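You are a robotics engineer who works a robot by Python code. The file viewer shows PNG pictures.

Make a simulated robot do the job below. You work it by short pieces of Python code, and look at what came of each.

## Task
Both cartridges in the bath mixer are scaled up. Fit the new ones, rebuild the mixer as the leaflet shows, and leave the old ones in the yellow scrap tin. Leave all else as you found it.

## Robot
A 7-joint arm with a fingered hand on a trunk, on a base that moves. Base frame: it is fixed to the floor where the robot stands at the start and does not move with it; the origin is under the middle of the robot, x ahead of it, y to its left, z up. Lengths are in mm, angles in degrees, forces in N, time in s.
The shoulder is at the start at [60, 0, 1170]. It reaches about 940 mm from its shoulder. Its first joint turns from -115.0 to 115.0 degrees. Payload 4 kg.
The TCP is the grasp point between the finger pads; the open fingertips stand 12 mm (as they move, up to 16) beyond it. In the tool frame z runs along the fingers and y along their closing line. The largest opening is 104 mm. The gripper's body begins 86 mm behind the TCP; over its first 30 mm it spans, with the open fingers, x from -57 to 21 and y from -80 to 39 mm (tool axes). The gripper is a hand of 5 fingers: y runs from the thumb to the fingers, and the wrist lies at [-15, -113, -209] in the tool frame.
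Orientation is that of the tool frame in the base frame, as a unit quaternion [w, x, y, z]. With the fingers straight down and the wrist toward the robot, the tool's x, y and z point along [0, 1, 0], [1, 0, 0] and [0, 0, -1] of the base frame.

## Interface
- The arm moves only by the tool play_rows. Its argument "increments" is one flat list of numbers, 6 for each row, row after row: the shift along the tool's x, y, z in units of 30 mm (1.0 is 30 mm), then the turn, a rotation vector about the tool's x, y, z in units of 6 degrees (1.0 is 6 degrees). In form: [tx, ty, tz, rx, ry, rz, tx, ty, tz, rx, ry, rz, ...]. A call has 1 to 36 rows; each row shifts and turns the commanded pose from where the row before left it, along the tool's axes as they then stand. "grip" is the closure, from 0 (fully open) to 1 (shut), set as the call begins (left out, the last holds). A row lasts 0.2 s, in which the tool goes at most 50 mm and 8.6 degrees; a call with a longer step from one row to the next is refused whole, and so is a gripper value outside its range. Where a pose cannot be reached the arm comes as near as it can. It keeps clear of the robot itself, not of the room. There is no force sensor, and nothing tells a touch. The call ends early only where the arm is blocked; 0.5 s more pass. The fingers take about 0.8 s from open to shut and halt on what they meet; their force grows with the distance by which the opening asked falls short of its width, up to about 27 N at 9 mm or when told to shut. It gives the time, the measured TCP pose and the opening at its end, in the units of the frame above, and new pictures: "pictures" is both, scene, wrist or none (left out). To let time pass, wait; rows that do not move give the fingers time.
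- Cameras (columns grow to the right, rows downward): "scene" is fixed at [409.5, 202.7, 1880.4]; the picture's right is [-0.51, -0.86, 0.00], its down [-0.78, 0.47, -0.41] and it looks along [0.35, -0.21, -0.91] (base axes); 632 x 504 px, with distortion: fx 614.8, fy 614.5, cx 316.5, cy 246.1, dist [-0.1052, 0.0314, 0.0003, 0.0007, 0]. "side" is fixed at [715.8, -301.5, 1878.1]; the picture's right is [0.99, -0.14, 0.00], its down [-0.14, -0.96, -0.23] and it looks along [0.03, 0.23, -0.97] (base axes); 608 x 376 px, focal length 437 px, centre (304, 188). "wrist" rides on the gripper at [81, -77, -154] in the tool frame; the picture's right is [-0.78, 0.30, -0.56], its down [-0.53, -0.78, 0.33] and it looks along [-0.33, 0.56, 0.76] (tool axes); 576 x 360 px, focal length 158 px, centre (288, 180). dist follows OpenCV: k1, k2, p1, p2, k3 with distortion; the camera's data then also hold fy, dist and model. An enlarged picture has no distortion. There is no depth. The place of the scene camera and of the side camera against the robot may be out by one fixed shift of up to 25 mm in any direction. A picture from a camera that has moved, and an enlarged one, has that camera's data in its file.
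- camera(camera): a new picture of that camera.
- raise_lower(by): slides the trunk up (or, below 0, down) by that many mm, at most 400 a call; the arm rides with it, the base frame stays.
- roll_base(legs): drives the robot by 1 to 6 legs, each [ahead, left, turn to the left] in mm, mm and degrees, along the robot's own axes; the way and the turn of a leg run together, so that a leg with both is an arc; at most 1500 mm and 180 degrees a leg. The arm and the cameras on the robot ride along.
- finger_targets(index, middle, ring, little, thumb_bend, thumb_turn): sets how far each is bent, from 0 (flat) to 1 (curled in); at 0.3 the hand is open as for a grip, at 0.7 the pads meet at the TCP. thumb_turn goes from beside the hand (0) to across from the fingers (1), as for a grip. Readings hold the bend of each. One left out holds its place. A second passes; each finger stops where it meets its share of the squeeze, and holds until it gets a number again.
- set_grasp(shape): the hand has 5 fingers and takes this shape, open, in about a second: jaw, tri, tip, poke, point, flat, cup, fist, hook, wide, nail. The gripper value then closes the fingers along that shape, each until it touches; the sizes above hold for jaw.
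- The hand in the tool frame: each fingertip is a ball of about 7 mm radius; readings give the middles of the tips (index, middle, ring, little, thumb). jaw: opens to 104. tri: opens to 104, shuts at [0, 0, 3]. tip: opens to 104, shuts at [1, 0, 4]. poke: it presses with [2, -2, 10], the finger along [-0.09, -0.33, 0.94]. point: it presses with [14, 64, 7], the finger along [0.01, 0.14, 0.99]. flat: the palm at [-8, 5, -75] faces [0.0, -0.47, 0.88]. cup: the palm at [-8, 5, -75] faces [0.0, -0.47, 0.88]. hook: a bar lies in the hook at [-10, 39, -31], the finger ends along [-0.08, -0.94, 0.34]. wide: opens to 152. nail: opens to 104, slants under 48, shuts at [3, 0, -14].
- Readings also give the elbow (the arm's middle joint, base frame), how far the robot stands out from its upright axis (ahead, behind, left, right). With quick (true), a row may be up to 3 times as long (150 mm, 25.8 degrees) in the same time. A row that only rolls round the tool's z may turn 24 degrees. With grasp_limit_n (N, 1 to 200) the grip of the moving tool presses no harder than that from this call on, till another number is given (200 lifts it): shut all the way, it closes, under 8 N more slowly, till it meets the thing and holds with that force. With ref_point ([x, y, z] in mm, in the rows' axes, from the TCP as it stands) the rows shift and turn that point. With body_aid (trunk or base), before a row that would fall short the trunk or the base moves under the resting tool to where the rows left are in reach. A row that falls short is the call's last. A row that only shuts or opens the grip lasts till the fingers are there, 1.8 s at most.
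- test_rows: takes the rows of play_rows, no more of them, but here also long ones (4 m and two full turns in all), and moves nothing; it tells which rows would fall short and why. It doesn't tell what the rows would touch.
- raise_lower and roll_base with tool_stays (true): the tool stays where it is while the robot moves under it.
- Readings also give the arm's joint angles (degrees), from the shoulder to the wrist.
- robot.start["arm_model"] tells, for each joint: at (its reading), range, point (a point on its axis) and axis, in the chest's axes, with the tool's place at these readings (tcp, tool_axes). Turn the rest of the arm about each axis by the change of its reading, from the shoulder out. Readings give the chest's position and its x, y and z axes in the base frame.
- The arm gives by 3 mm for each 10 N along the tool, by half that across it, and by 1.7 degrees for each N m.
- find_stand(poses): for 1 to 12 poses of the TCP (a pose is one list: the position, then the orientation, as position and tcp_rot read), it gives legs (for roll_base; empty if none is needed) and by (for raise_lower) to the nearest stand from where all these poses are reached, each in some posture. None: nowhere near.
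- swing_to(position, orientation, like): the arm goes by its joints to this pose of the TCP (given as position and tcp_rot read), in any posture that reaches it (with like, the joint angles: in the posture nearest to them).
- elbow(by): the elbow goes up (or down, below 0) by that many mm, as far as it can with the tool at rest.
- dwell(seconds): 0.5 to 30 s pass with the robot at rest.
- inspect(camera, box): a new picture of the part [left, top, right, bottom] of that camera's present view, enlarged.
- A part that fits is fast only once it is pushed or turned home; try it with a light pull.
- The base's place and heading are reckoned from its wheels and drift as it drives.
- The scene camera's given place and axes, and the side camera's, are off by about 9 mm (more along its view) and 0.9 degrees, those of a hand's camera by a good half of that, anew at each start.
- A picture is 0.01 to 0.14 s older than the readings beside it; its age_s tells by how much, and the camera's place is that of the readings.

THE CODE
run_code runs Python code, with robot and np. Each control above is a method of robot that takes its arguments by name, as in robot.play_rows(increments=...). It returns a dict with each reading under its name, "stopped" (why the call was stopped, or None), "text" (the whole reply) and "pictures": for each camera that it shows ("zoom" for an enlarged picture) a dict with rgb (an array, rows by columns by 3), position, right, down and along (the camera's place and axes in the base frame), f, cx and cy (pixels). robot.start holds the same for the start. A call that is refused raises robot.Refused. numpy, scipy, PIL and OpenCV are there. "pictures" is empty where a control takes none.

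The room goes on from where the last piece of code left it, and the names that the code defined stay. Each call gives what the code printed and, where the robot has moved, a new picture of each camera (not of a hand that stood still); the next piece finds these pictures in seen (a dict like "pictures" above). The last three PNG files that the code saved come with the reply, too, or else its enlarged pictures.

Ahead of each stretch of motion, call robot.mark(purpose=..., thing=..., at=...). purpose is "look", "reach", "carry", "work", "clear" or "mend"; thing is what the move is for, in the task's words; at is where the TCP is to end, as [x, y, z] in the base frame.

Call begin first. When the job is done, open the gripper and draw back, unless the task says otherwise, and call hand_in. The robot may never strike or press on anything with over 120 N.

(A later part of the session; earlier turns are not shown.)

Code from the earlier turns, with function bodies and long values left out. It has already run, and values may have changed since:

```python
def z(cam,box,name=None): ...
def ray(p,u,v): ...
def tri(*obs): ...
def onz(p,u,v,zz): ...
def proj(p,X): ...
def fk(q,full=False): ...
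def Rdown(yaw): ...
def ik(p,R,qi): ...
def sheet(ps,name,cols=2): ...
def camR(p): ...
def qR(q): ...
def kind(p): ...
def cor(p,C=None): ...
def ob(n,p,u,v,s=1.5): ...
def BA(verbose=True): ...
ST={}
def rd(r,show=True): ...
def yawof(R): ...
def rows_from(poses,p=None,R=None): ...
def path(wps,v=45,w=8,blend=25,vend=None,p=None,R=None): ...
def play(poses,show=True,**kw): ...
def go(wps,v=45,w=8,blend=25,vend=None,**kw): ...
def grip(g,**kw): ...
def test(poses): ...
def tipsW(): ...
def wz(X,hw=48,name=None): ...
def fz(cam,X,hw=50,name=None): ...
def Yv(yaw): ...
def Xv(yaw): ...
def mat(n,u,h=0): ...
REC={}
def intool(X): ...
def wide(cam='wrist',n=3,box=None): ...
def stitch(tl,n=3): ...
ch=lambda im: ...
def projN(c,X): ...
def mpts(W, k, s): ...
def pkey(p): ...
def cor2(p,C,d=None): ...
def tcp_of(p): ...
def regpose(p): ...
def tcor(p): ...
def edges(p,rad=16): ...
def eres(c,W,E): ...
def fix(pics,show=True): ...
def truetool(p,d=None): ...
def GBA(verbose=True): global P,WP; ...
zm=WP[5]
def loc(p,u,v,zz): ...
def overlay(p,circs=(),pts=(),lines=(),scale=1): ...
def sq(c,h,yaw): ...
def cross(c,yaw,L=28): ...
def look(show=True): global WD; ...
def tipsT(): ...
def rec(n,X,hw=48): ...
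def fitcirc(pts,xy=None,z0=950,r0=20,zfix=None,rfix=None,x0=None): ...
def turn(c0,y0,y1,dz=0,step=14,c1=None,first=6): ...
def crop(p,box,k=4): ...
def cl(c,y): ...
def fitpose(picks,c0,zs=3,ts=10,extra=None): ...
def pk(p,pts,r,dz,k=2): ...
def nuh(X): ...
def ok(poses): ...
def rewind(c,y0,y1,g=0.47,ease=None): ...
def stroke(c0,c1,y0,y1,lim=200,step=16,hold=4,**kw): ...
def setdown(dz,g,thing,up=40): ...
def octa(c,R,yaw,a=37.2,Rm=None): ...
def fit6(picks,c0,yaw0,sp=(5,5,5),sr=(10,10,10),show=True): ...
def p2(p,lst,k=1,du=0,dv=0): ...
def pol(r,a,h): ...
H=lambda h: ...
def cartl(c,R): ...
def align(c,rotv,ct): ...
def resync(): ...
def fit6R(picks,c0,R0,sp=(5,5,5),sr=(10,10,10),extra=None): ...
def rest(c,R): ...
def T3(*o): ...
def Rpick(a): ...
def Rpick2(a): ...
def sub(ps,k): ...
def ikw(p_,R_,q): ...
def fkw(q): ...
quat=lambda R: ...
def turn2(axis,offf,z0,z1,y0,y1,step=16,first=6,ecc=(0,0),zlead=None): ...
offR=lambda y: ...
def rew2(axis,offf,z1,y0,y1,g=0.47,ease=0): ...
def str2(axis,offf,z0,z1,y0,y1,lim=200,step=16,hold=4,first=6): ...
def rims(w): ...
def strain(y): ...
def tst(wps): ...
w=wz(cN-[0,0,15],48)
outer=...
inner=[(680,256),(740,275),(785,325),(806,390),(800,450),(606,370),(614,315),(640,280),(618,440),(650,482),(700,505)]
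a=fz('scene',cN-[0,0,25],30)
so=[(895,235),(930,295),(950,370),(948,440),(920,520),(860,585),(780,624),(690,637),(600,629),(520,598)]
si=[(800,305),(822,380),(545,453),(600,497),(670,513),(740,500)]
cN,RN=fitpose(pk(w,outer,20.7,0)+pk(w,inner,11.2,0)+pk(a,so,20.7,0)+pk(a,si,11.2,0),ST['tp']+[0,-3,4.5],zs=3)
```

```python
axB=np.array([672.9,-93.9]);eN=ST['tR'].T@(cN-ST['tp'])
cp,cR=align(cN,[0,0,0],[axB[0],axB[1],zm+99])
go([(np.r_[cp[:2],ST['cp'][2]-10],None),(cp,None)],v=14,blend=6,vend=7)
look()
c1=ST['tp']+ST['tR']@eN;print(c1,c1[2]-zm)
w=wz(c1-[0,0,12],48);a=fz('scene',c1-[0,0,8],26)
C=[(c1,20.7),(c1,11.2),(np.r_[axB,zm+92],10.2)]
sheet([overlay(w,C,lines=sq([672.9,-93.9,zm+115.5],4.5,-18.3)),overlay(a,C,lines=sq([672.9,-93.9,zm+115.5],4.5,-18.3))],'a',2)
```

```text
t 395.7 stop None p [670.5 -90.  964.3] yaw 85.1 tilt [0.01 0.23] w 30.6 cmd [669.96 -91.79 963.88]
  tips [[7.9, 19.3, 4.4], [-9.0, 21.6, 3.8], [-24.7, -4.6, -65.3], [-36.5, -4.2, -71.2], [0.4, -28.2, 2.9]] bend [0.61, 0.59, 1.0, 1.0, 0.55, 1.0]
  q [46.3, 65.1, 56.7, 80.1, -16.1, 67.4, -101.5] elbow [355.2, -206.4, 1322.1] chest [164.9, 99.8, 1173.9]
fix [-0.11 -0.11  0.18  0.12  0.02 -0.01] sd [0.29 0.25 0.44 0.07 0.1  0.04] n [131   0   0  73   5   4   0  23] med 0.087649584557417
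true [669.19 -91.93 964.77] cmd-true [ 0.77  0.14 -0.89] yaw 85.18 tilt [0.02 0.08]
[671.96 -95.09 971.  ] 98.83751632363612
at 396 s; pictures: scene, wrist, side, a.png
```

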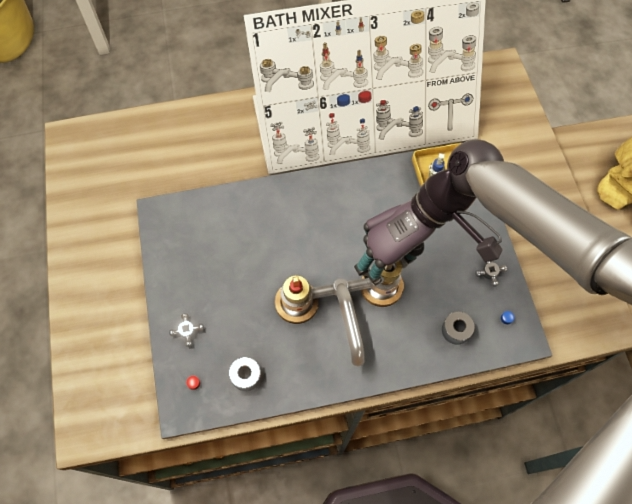

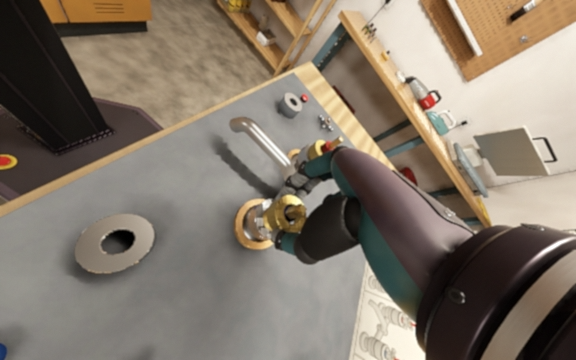

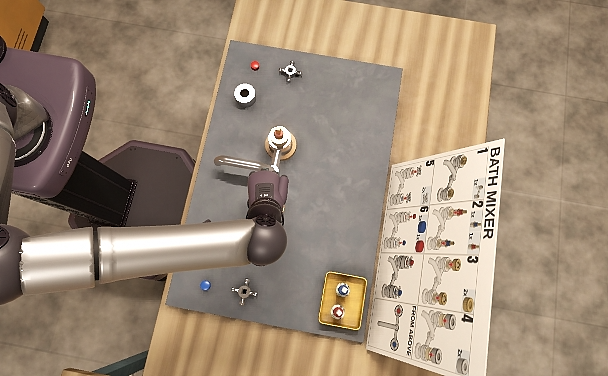

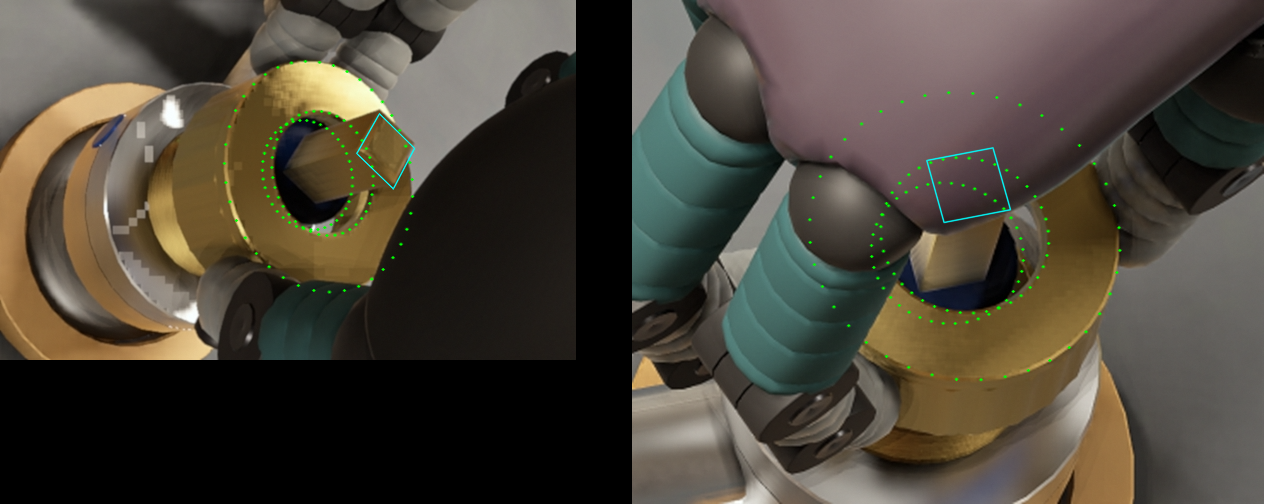

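```python
c=ST['cp']+[1.1,1.2,0]
play([(c-[0,0,1],ST['cR']),(c-[0,0,4],ST['cR']),(c-[0,0,9],ST['cR']),(c-[0,0,14],ST['cR']),(c-[0,0,18],ST['cR'])])
look()
c1=ST['tp']+ST['tR']@eN;print(c1,c1[2]-zm)
w=wz(c1-[0,0,0],48);a=fz('scene',c1-[0,0,0],26)
C=[(c1,20.7),(c1,11.2),(np.r_[axB,zm+92],10.2)]
sheet([overlay(w,C,lines=sq([672.9,-93.9,zm+115.5],4.5,-18.3)),overlay(a,C,lines=sq([672.9,-93.9,zm+115.5],4.5,-18.3))],'a',2)
```

```text
t 397.1 stop None p [672.3 -88.7 947.5] yaw 85.0 tilt [0.12 0.22] w 30.4 cmd [671.06 -90.59 945.88]
  tips [[7.9, 19.3, 4.4], [-8.8, 20.7, 3.8], [-24.7, -4.6, -65.3], [-36.5, -4.2, -71.2], [0.4, -28.2, 2.9]] bend [0.61, 0.59, 1.0, 1.0, 0.55, 1.0]
  q [45.7, 66.7, 55.8, 79.9, -16.7, 66.1, -102.0] elbow [360.2, -208.7, 1311.2] chest [164.7, 100.0, 1174.0]
fix [-0.51 -0.94  0.17  0.07  0.05  0.07] sd [0.24 0.23 0.39 0.06 0.09 0.03] n [128   0   0  77   5   5   0  23] med 0.08304444245497937
true [670.24 -90.51 948.41] cmd-true [ 0.82 -0.08 -2.53] yaw 85.13 tilt [0.14 0.08]
[673.01 -93.68 954.64] 82.47578481015364
at 397 s; pictures: scene, wrist, side, a.png
```

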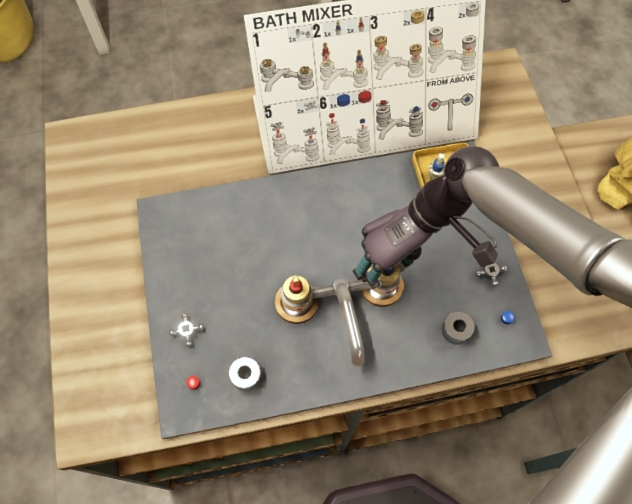

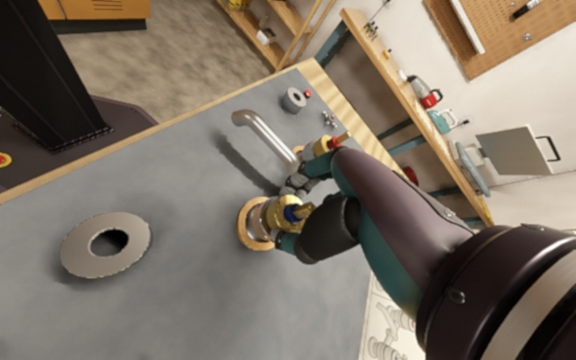

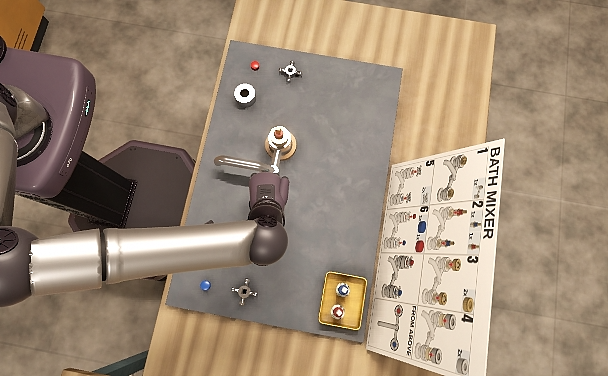

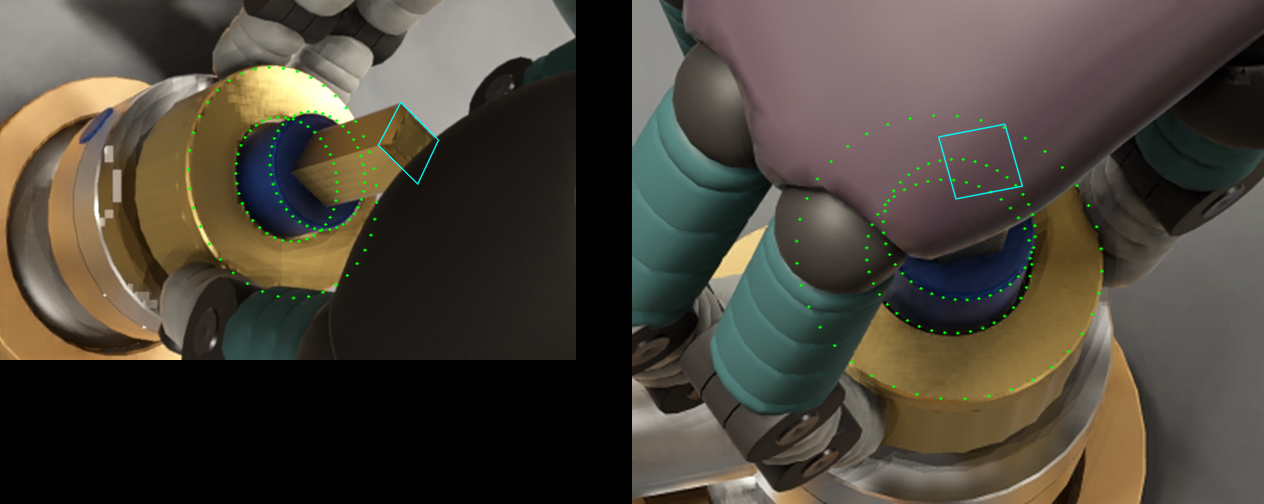

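```python
offB=lambda y:np.array([np.interp(y,[-165,0,85,160],[1.0,2.0,0.9,0.5]),np.interp(y,[-165,0,85,160],[1.3,1.3,0.0,0.0])])
robot.mark(purpose='work',thing='blue side brass nut',at=[672.9,-93.9,943.5])
z0=ST['cp'][2]
ps=turn2(axB,offB,z0-0.5,z0-1.6,85,-165,step=8.3,first=5,ecc=(eN[0],eN[1]+0.3))
print(len(ps),ps[0][0],ST['cp']);ok(ps)
ps=turn2(axB,offB,z0-0.5,z0-1.6,85,-165,step=15,first=6,ecc=(eN[0],eN[1]+0.3))
try:
    ok(ps);play(ps)
except robot.Refused as e:
    print('refused',e)
strain(-165);look()
c1=ST['tp']+ST['tR']@eN;print(c1,c1[2]-zm)
w=wz(np.r_[axB,zm+78],48)
sheet([w,REC['nutB0']['w']],'a',2)
```

```text
32 [671.34 -90.74 945.36] [671.06 -90.59 945.88]
t 401.7 stop None p [671.8 -95.  947.2] yaw -164.7 tilt [-0.09  0.07] w 31.3 cmd [672.16 -96.19 944.28]
  tips [[9.3, 19.9, 3.5], [-8.2, 22.5, 3.4], [-24.7, -4.6, -65.3], [-36.5, -4.2, -71.2], [0.9, -27.5, 2.4]] bend [0.61, 0.59, 1.0, 1.0, 0.55, 1.0]
  q [-39.9, 87.6, -83.2, 70.4, 52.1, 100.7, 114.8] elbow [546.5, 208.8, 1188.7] chest [163.7, 100.0, 1176.0]
  yaw -165 lag 0.3 tip x [ 9.3 -8.2  0.9] y [ 19.9  22.5 -27.5]
fix [ 0.62 -0.94  1.13  0.02  0.12  0.07] sd [0.18 0.24 0.14 0.04 0.08 0.07] n [ 19   0 118   6  10   4  18  23] med 0.17122322513590604
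true [671.91 -97.01 946.87] cmd-true [ 0.24  0.83 -2.59] yaw -164.55 tilt [-0.11  0.23]
[673.94 -93.32 953.1 ] 80.93069602065896
at 402 s; pictures: scene, wrist, side, a.png
```

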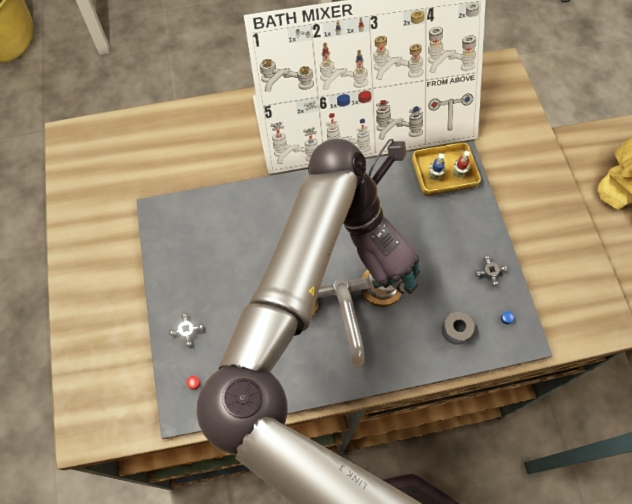

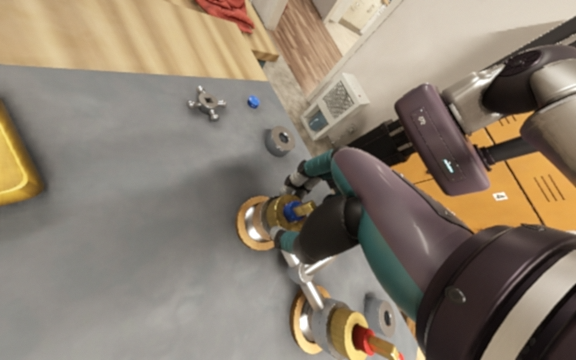

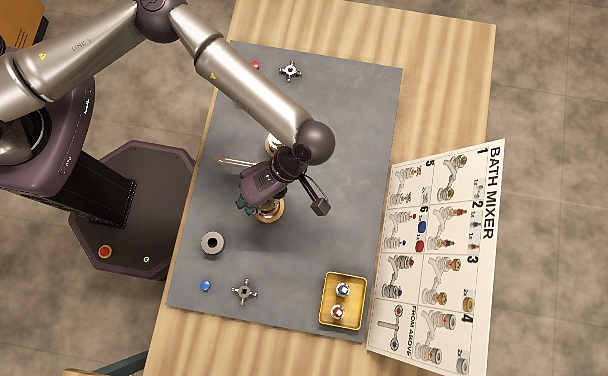

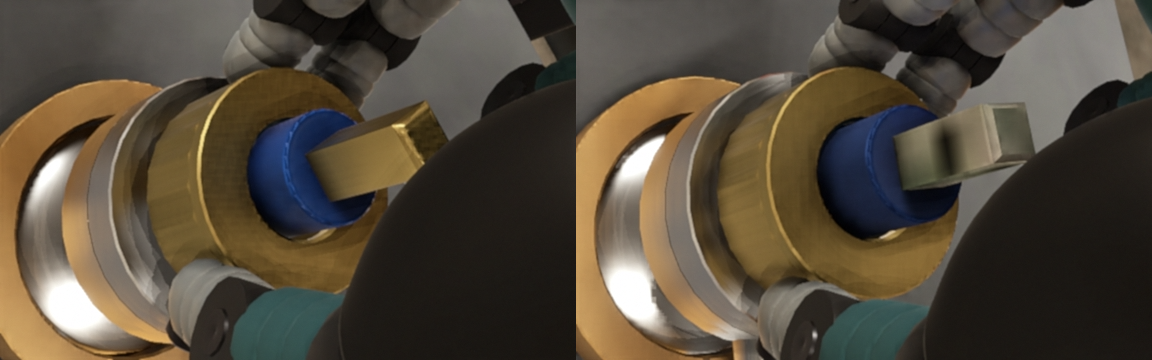

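```python
offB=lambda y:np.array([np.interp(y,[-165,0,85,160],[0.5,1.8,0.9,0.5]),np.interp(y,[-165,0,85,160],[0.9,1.2,0.2,0.2])])
rew2(axB,offB,946.0,-165,160,g=0.47,ease=1.2)
look()
str2(axB,offB,945.2,943.6,160,-165,lim=22)
strain(-165);look()
w=wz(np.r_[axB,zm+78],48)
sheet([w,REC['nutB0']['w']],'a',2)
```

```text
Traceback (most recent call last):
  File "code121", line 3, in <module>
    rew2(axB,offB,946.0,-165,160,g=0.47,ease=1.2)
    ~~~~^^^^^^^^^^^^^^^^^^^^^^^^^^^^^^^^^^^^^^^^^
  File "code103", line 5, in rew2
    r=play(ps,grip=g,show=False);print(' back',ST['p'],r['joint angles'],r['width']);return r
  File "code14", line 39, in play
    r=robot.play_rows(increments=rows_from(ch),**kw)
Refused: row 4 steps farther than a row can; nothing moved
at 402 s; pictures: scene, wrist, side
```

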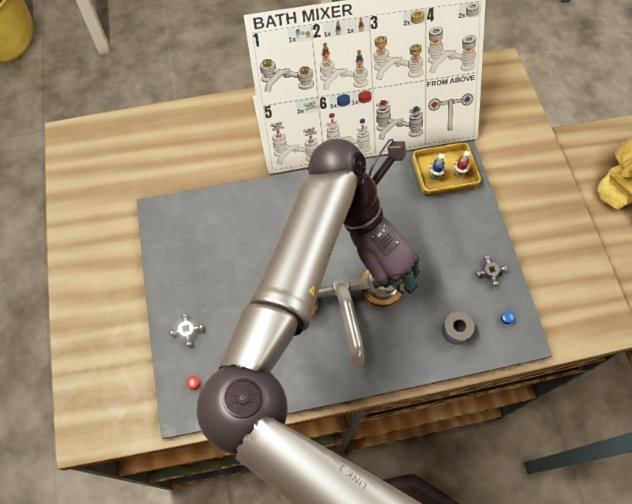

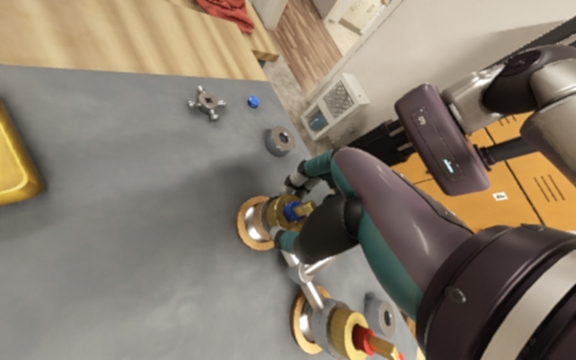

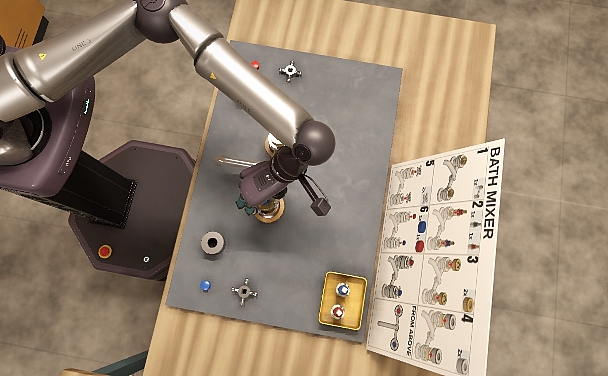

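```python
def rew3(axis,offf,z1,y0,y1,g=0.47,ease=0):
    p0=ST['cp']+[0,0,ease];pc=np.r_[np.array(axis)+offf(y0),p0[2]]
    ps=[(p0,ST['cR']),((p0+pc)/2,ST['cR']),(pc,ST['cR'])]+turn2(axis,offf,p0[2],z1,y0,y1,step=21,first=10);ok(ps)
    r=play(ps,grip=g,show=False);print(' back',ST['p'],r['joint angles'],r['width']);return r
rew3(axB,offB,946.0,-165,160,g=0.47,ease=1.2)
look()
str2(axB,offB,945.2,943.6,160,-165,lim=22)
strain(-165);look()
w=wz(np.r_[axB,zm+78],48)
sheet([w,REC['nutB0']['w']],'a',2)
```

```text
back [672.7 -92.2 945.8] [26.4, 72.9, 55.4, 62.8, -41.1, 103.1, -154.6] 55.2
fix [ 0.99 -0.06  0.12 -0.03  0.09 -0.06] sd [0.29 0.24 0.18 0.08 0.13 0.11] n [ 1  0 70 21  5  3  7 23] med 0.1489308338000492
true [673.33 -94.51 945.46] cmd-true [0.07 0.81 0.54] yaw 160.24 tilt [0.17 0.19]
t 415.0 stop None p [673.5 -91.3 943.5] yaw -164.9 tilt [-0.23 -0.11] w 33.2 cmd [673.4 -93.  943.6]
  tips [[8.3, 23.4, 4.4], [-10.0, 22.8, 3.2], [-24.8, -4.4, -65.6], [-36.7, -5.6, -70.8], [2.1, -24.7, 1.9]] bend [0.58, 0.58, 1.0, 1.0, 0.55, 1.0]
  q [-40.4, 89.9, -84.7, 70.3, 55.0, 101.3, 114.9] elbow [541.8, 214.9, 1188.1] chest [165.0, 101.2, 1183.4]
  yaw -165 lag 0.1 tip x [  8.3 -10.    2.1] y [ 23.4  22.8 -24.7]
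fix [-0.56 -0.89 -0.27 -0.06  0.12 -0.14] sd [0.17 0.24 0.14 0.04 0.08 0.07] n [ 15   0 117   6  10   3  18  23] med 0.17384851494816833
true [673.55 -93.36 944.08] cmd-true [-0.15  0.36 -0.48] yaw -164.80 tilt [-0.1  -0.06]
at 415 s; pictures: scene, wrist, side, a.png
```

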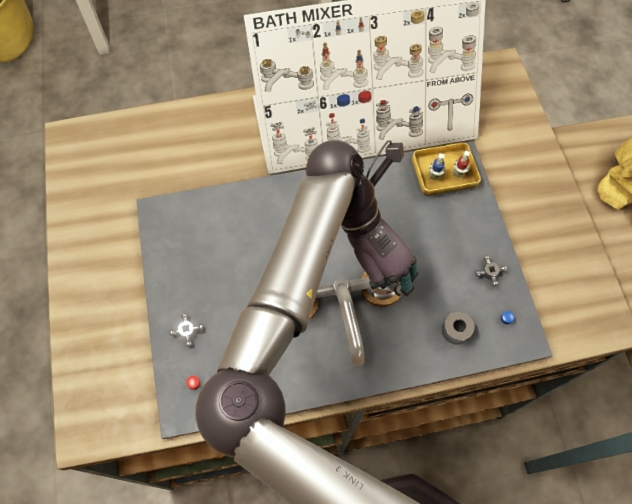

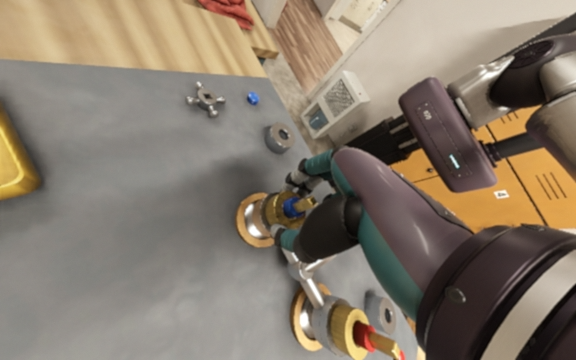

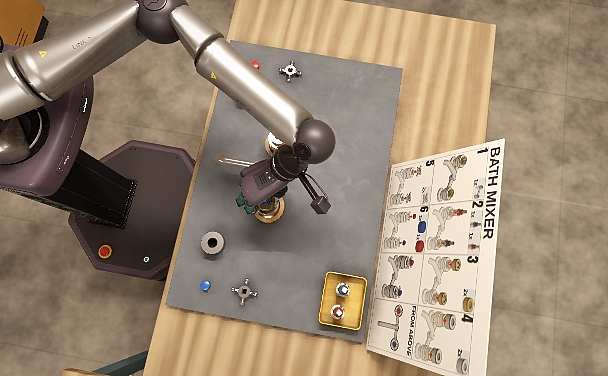

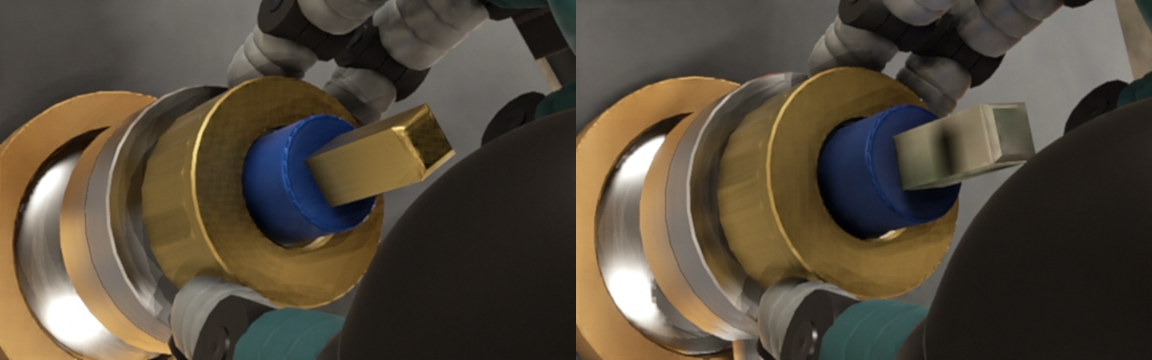

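```python
rew3(axB,offB,944.8,-165,160,g=0.47,ease=0.3)
str2(axB,offB,944.3,942.8,160,-165,lim=200)
strain(-165);look()
w=wz(np.r_[axB,zm+78],48)
sheet([w,REC['nutB0']['w']],'a',2)
```

```text
back [674.1 -92.9 943.9] [8.8, 62.4, 15.3, 62.6, -11.0, 93.5, -172.4] 54.8
t 428.5 stop None p [674.4 -92.3 943.7] yaw -164.8 tilt [-0.02  0.16] w 29.3 cmd [673.4 -93.  942.8]
  tips [[10.4, 22.8, 4.0], [-9.9, 22.0, 2.7], [-24.8, -4.5, -64.9], [-36.5, -5.8, -70.3], [0.8, -24.4, 2.9]] bend [0.58, 0.59, 1.0, 1.0, 0.56, 1.0]
  q [22.1, 70.4, 53.1, 70.4, 124.1, -102.1, 0.5] elbow [474.0, -134.6, 1302.1] chest [165.9, 100.0, 1184.1]
  yaw -165 lag 0.2 tip x [10.4 -9.9  0.8] y [ 22.8  22.  -24.4]
fix [-0.38 -0.18 -0.07 -0.04  0.08  0.04] sd [0.18 0.24 0.14 0.04 0.08 0.07] n [ 17   0 116   6  10   3  18  23] med 0.19685274346613382
true [672.96 -93.37 943.4 ] cmd-true [ 0.44  0.37 -0.6 ] yaw -164.68 tilt [0.1  0.28]
at 429 s; pictures: scene, wrist, side, a.png
```

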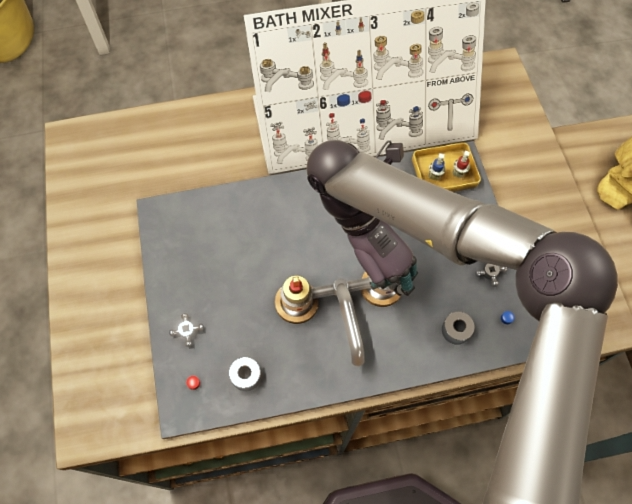

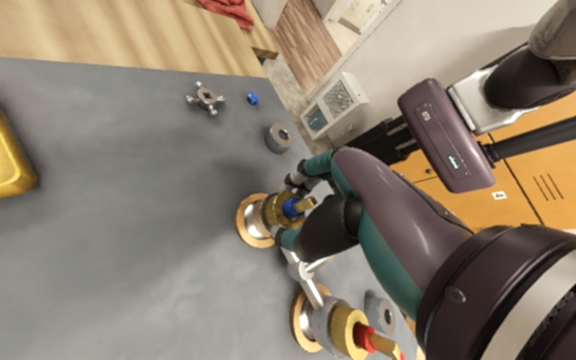

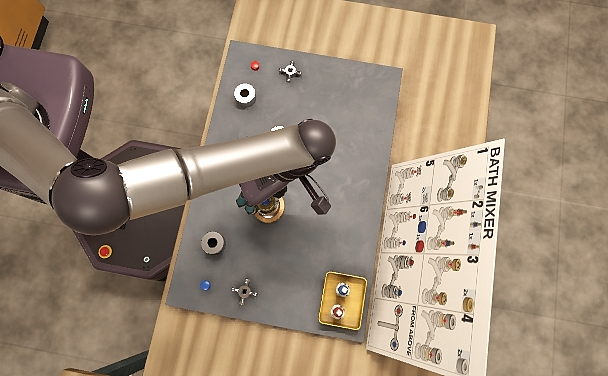

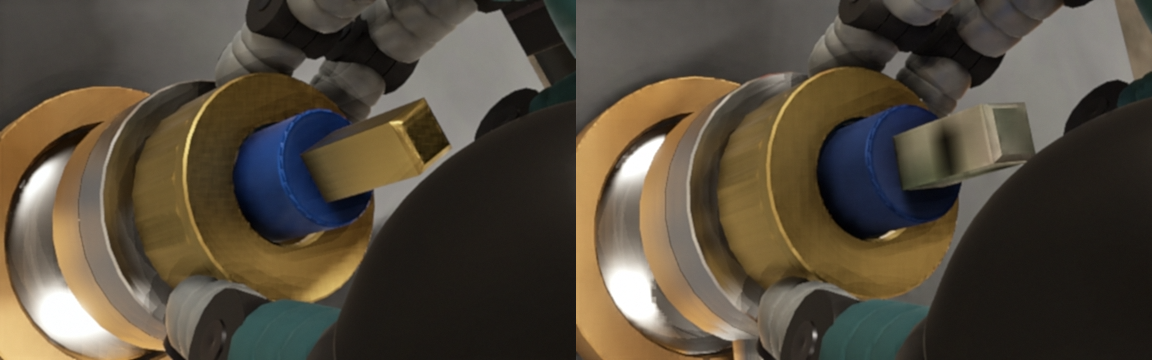

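```python
print([l for l in ST['r']['text'].split('\n') if 'allow' in l])
offB2=lambda y:offB((y+180)%360-180) if not(-200<y<-165) else np.array([0.5,np.interp(y,[-200,-165],[0.2,0.9])])
ps=turn2(axB,offB2,942.8,941.6,-165,-465,step=15,first=6)
print(len(ps),robot.test_rows(increments=rows_from(ps))['text'])
```

```text
["joints allow a turn about the tool's z of: [200.0, -350.0]"]
21 would fall short: row 15, 16, 17, 18, 19, 20, 21 (row 15: joint 5, 7 at its end (1 is at the shoulder); short by 1.0 mm and 15.0 degrees; another posture of the arm reaches the last pose; with body_aid the robot looks for a place from which the rows are in reach)
fingertips at the last pose, as now bent (base frame): [[678.0, -116.0, 936.0], [660.0, -111.0, 937.0], [651.0, -81.0, 1006.0], [640.0, -77.0, 1011.0], [682.0, -68.0, 937.0]]
at 429 s; pictures: scene, wrist, side
```

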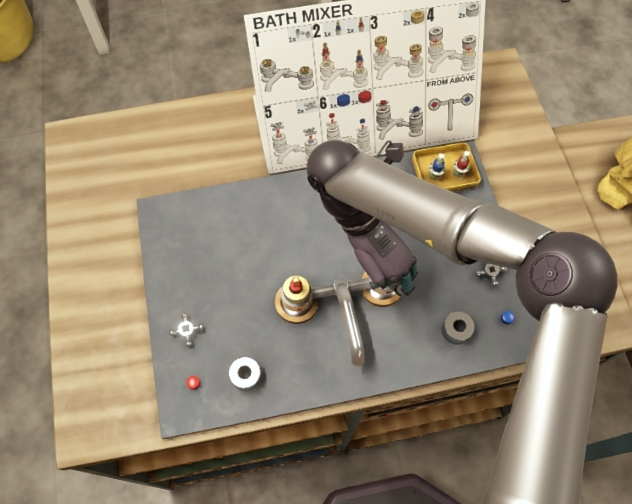

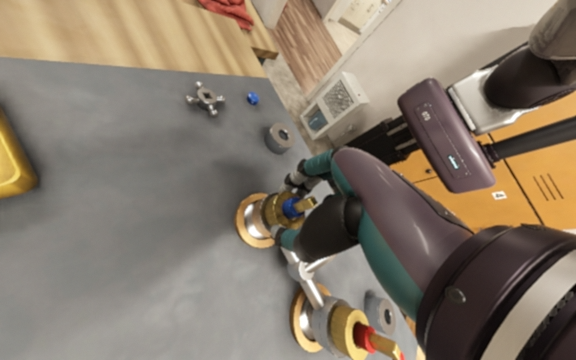

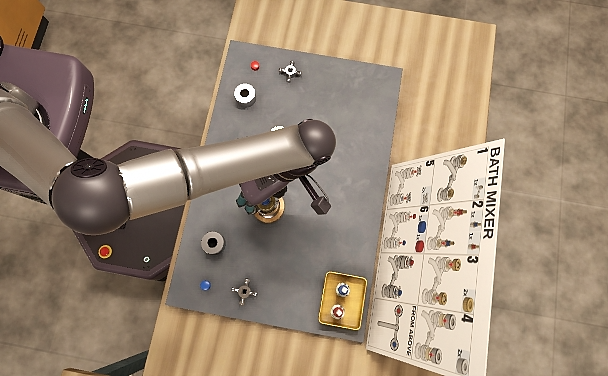

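```python
def tst(wps,step=60):
    ps=[];p=ST['cp'];y=wps[0][1]
    for q_,y1 in wps[1:]:
        n=max(1,int(np.ceil(abs(y1-y)/step)))
        for k in range(1,n+1): ps.append((p+(np.array(q_)-p)*k/n,Rdown(y+(y1-y)*k/n)))
        p,y=np.array(q_,float),y1
    print(len(ps),robot.test_rows(increments=rows_from(ps))['text'].split('\nfingertips')[0])
c=ST['cp']
for yb in (-40,0,30,90):
    print(yb);tst([(c,-165),(c,yb),(c,yb-330)],30)
tst([(c,-165),(c,0),(c,-290),(c+[0,0,70],-290),([544,-161,960],-333),([544,-161,895],-333),([544,-161,1020],-333),([673,-94,1020],-333),([673,-94,949],-333),([673,-94,1020],-333),([655,182,1000],-333),([655,182,895],-333)],40)
print(robot.start['arm_model'])
```

```text
-40
16 every row is in reach
0
17 every row is in reach
30
18 every row is in reach
90
20 every row is in reach
23 every row is in reach
{'at': [-48.99, 9.28, 11.67, 111.43, -46.45, 49.31, 88.38], 'range': [[-112.0, 112.0], [-18.0, 155.0], [-147.0, 147.0], [2.0, 152.0], [-164.0, 164.0], [-115.0, 115.0], [-172.0, 172.0]], 'point': [[59.4, -1.5, -99.9], [59.3, -1.7, 0.1], [70.4, 10.9, 103.8], [96.2, 40.4, 345.6], [142.1, 125.4, 288.9], [239.6, 306.0, 168.5], [281.8, 306.1, 112.6]], 'axis': [[0.0006, 0.0014, -1.0], [-0.7546, 0.6562, 0.0005], [0.1052, 0.1203, 0.9871], [-0.87, 0.4919, 0.0328], [0.4098, 0.7588, -0.5063], [-0.798, 0.0294, -0.602], [0.6023, 0.0013, -0.7983]], 'slides': [False, False, False, False, False, False, False], 'tcp': [353.2, 321.3, -40.7], 'tool_axes': [[0.0, 1.0, 0.0017], [1.0, 0.0, 0.0006], [0.0006, 0.0017, -1.0]]}
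at 429 s; pictures: scene, wrist, side
```

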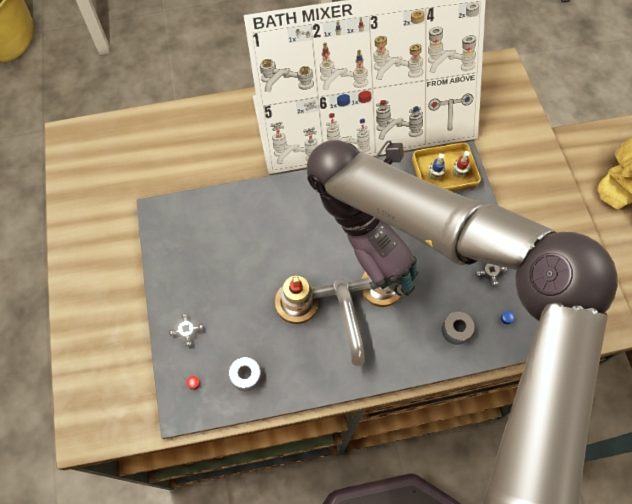

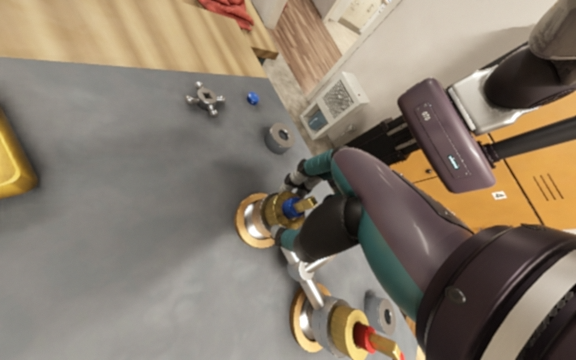

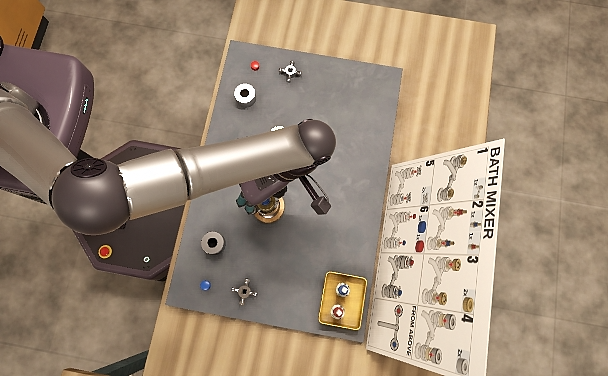

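```python
offB3=lambda y:np.array([np.interp(y,[-360,-275,-200,-165,0],[1.5,0.9,0.5,0.5,1.5]),np.interp(y,[-360,-275,-200,-165,0],[1.0,0.3,0.3,0.5,1.0])])
rew3(axB,offB3,943.6,-165,-20,g=0.47,ease=0.3)
str2(axB,offB3,943.2,942.3,-20,-230,lim=200)
strain(-230);look()
print([l for l in ST['r']['text'].split('\n') if 'allow' in l])
w=wz(np.r_[axB,zm+78],48)
sheet([w,REC['nutB0']['w']],'a',2)
```

```text
back [673.6 -93.  943.1] [49.2, 54.3, 54.8, 115.6, 61.5, -32.0, -90.6] 55.5
t 437.3 stop None p [674.8 -92.2 941.9] yaw 130.6 tilt [ 0.04 -0.11] w 28.8 cmd [673.56 -93.6  942.3 ]
  tips [[8.3, 23.2, 3.8], [-10.2, 22.0, 4.0], [-26.6, -5.4, -66.3], [-36.7, -5.3, -71.1], [-2.5, -25.1, 2.6]] bend [0.58, 0.59, 1.0, 1.0, 0.58, 1.0]
  q [33.2, 75.0, 57.4, 64.2, 148.0, -93.4, 47.7] elbow [429.6, -183.4, 1279.4] chest [166.4, 99.1, 1187.2]
  yaw -230 lag 0.6 tip x [  8.3 -10.2  -2.5] y [ 23.2  22.  -25.1]
fix [1.14 0.08 0.28 0.   0.25 0.04] sd [0.3  0.21 0.48 0.15 0.1  0.11] n [100  26   0  14   0   5   0  23] med 0.11510754580967941
true [673.48 -93.35 942.72] cmd-true [ 0.08 -0.25 -0.42] yaw 130.77 tilt [0.17 0.22]
["joints allow a turn about the tool's z of: [130.0, -360.0]"]
at 437 s; pictures: scene, wrist, side, a.png
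```

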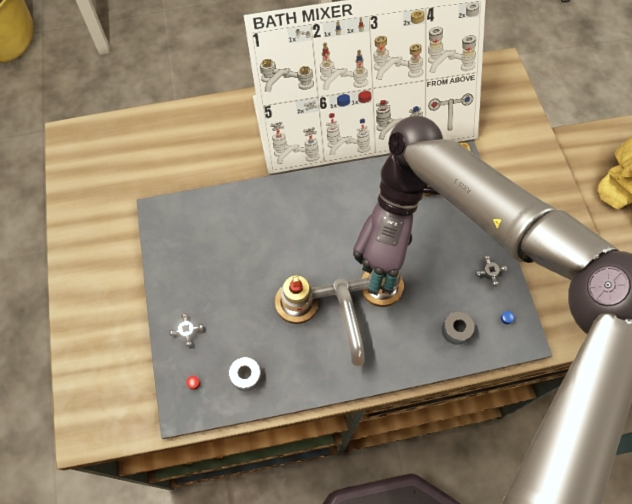

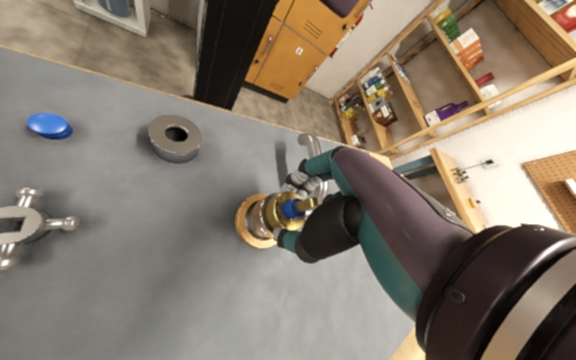

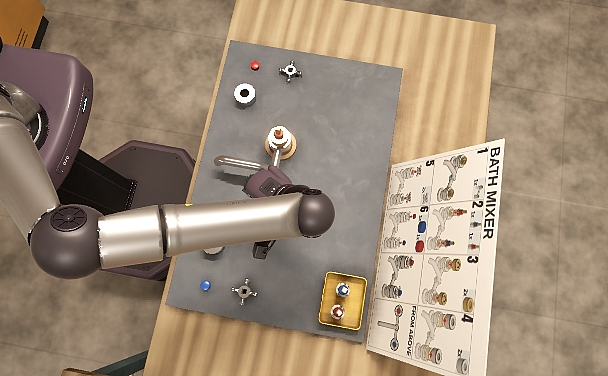

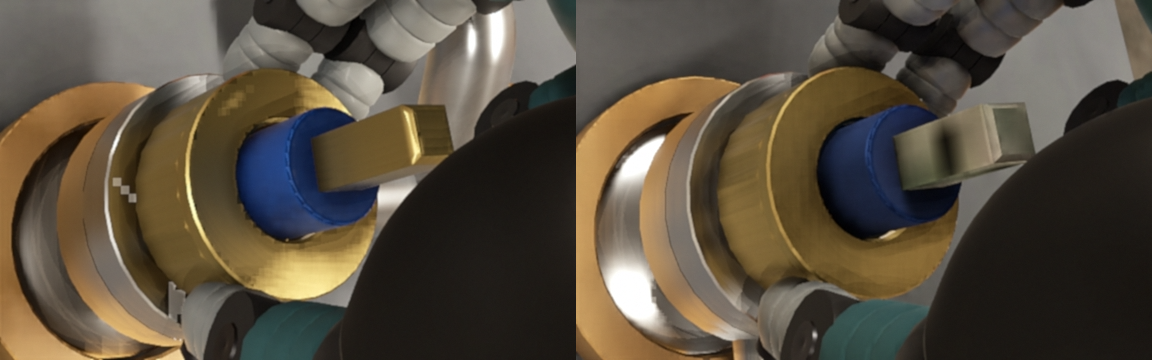

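```python
z0=ST['cp'][2]
ps=turn2(axB,offB3,z0,z0-0.1,-230,-268,step=10,first=5);ok(ps)
play(ps)
strain(-268);look()
w=wz(np.r_[axB,zm+78],48)
sheet([w,REC['nutB0']['w']],'a',2)
```

```text
t 439.0 stop None p [674.8 -92.2 941.9] yaw 92.7 tilt [0.23 0.12] w 27.9 cmd [673.76 -93.6  942.2 ]
  tips [[9.4, 21.8, 3.7], [-8.1, 23.2, 3.6], [-26.6, -5.4, -66.3], [-36.7, -5.3, -71.1], [-3.8, -24.8, 2.4]] bend [0.59, 0.58, 1.0, 1.0, 0.58, 1.0]
  q [48.2, 80.2, 71.2, 75.4, 143.1, -76.5, 82.5] elbow [357.7, -234.9, 1246.2] chest [166.3, 99.6, 1184.9]
  yaw -268 lag 0.7 tip x [ 9.4 -8.1 -3.8] y [ 21.8  23.2 -24.8]
fix [0.55 0.56 0.14 0.06 0.05 0.14] sd [0.29 0.22 0.45 0.07 0.13 0.04] n [131   0   0  58   7   4   0  23] med 0.08610171328714246
true [673.04 -93.2  942.33] cmd-true [ 0.72 -0.4  -0.13] yaw 93.09 tilt [0.28 0.14]
at 439 s; pictures: scene, wrist, side, a.png
```

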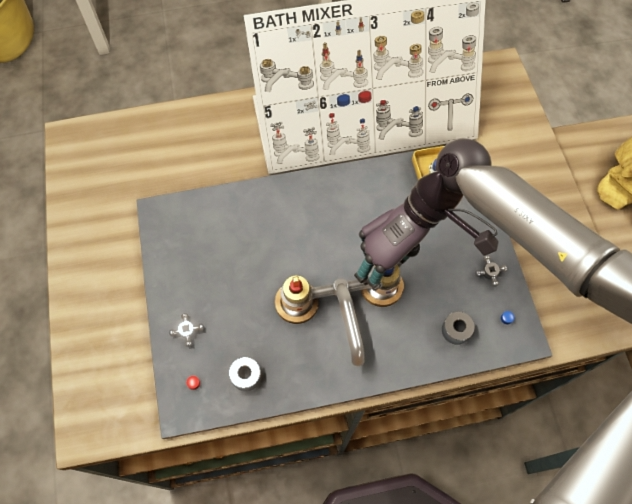

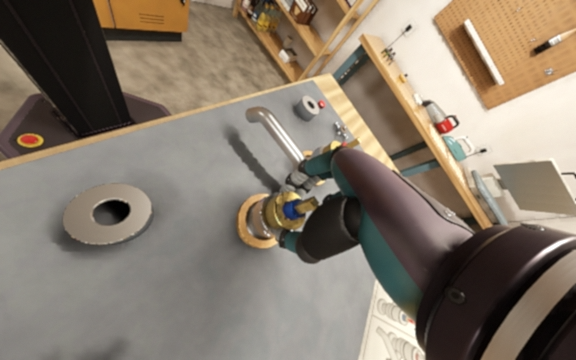

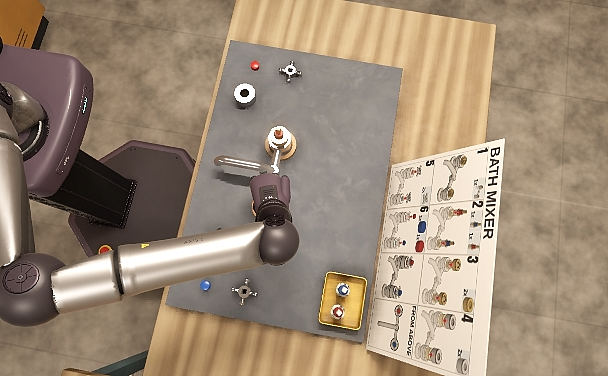

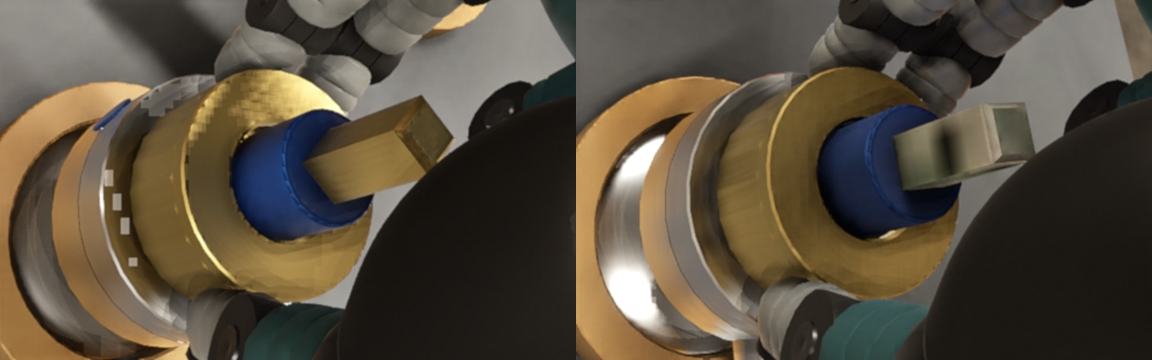

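```python
Xs=ST['tp']+ST['tR']@[15,-14,4]
wa=wz(Xs,24);T0=np.array(ST['r']['fingertips'])
z0=ST['cp'][2]
ps=turn2(axB,offB3,z0,z0,-268,-290,step=10,first=5);ok(ps)
play(ps)
strain(-290);look()
wb=wz(ST['tp']+ST['tR']@[15,-14,4],24)
sheet([crop(wa,[0,0,576,360],1),crop(wb,[0,0,576,360],1)],'a',2)
```

```text
t 440.5 stop None p [674.5 -91.9 941.5] yaw 71.2 tilt [0.51 0.26] w 27.0 cmd [673.91 -93.48 942.2 ]
  tips [[9.4, 21.8, 3.7], [-8.1, 23.2, 3.6], [-26.6, -5.4, -66.3], [-36.7, -5.3, -71.1], [-2.8, -25.1, 2.9]] bend [0.58, 0.58, 1.0, 1.0, 0.58, 1.0]
  q [54.3, 77.3, 69.7, 84.3, 144.7, -60.3, 99.0] elbow [322.4, -242.4, 1261.1] chest [166.6, 99.5, 1184.9]
  yaw -290 lag 1.2 tip x [ 9.4 -8.1 -2.8] y [ 21.8  23.2 -25.1]
fix [-0.27  0.57 -0.56  0.08 -0.    0.07] sd [0.17 0.24 0.33 0.05 0.05 0.03] n [122   9   0 127   7   4   0  23] med 0.08681848091578952
true [673.68 -93.36 942.38] cmd-true [ 0.23 -0.12 -0.18] yaw 71.48 tilt [0.49 0.17]
at 441 s; pictures: scene, wrist, side, a.png
```

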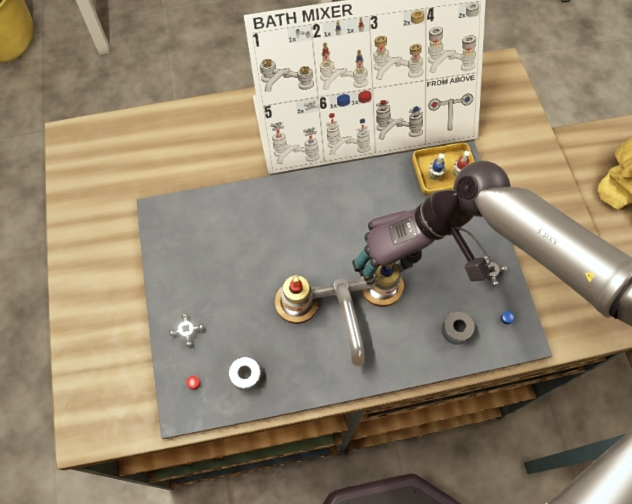

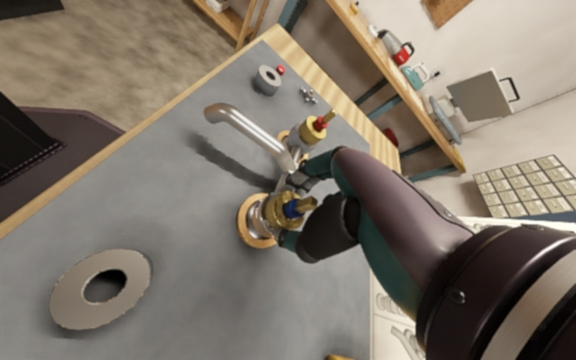

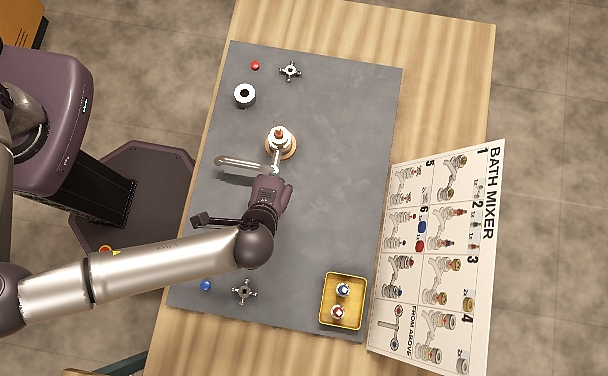

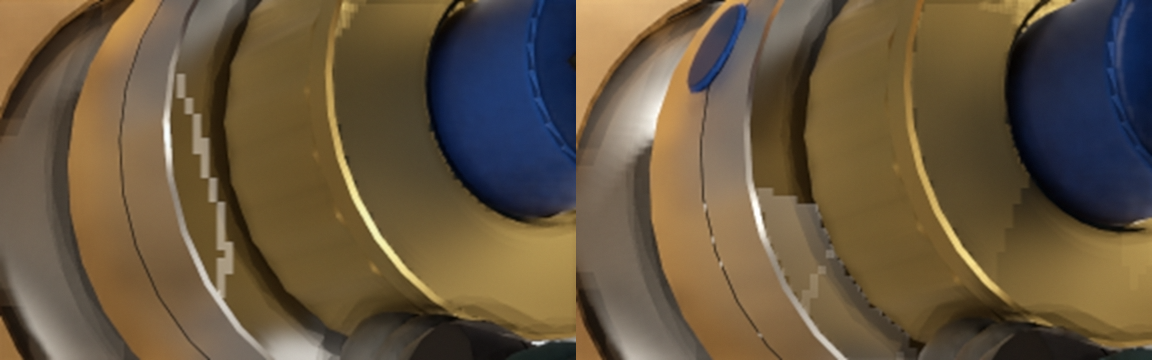

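```python
shB=np.array([544.,-161,zm+31]);shR=np.array([655.,182,zm+31])
a=fz('scene',shB,30);a2=fz('scene',shR,30);b2=fz('side',shR,24);w=wz(shB,70)
sheet([overlay(a,[(shB,25),(shB,11.5)],[shB]),overlay(w,[(shB,25),(shB,11.5)],[shB]),overlay(a2,[(shR,25),(shR,11.5)],[shR]),overlay(b2,[(shR,25),(shR,11.5)],[shR])],'a',2)
```

```text
at 441 s; pictures: a.png
```

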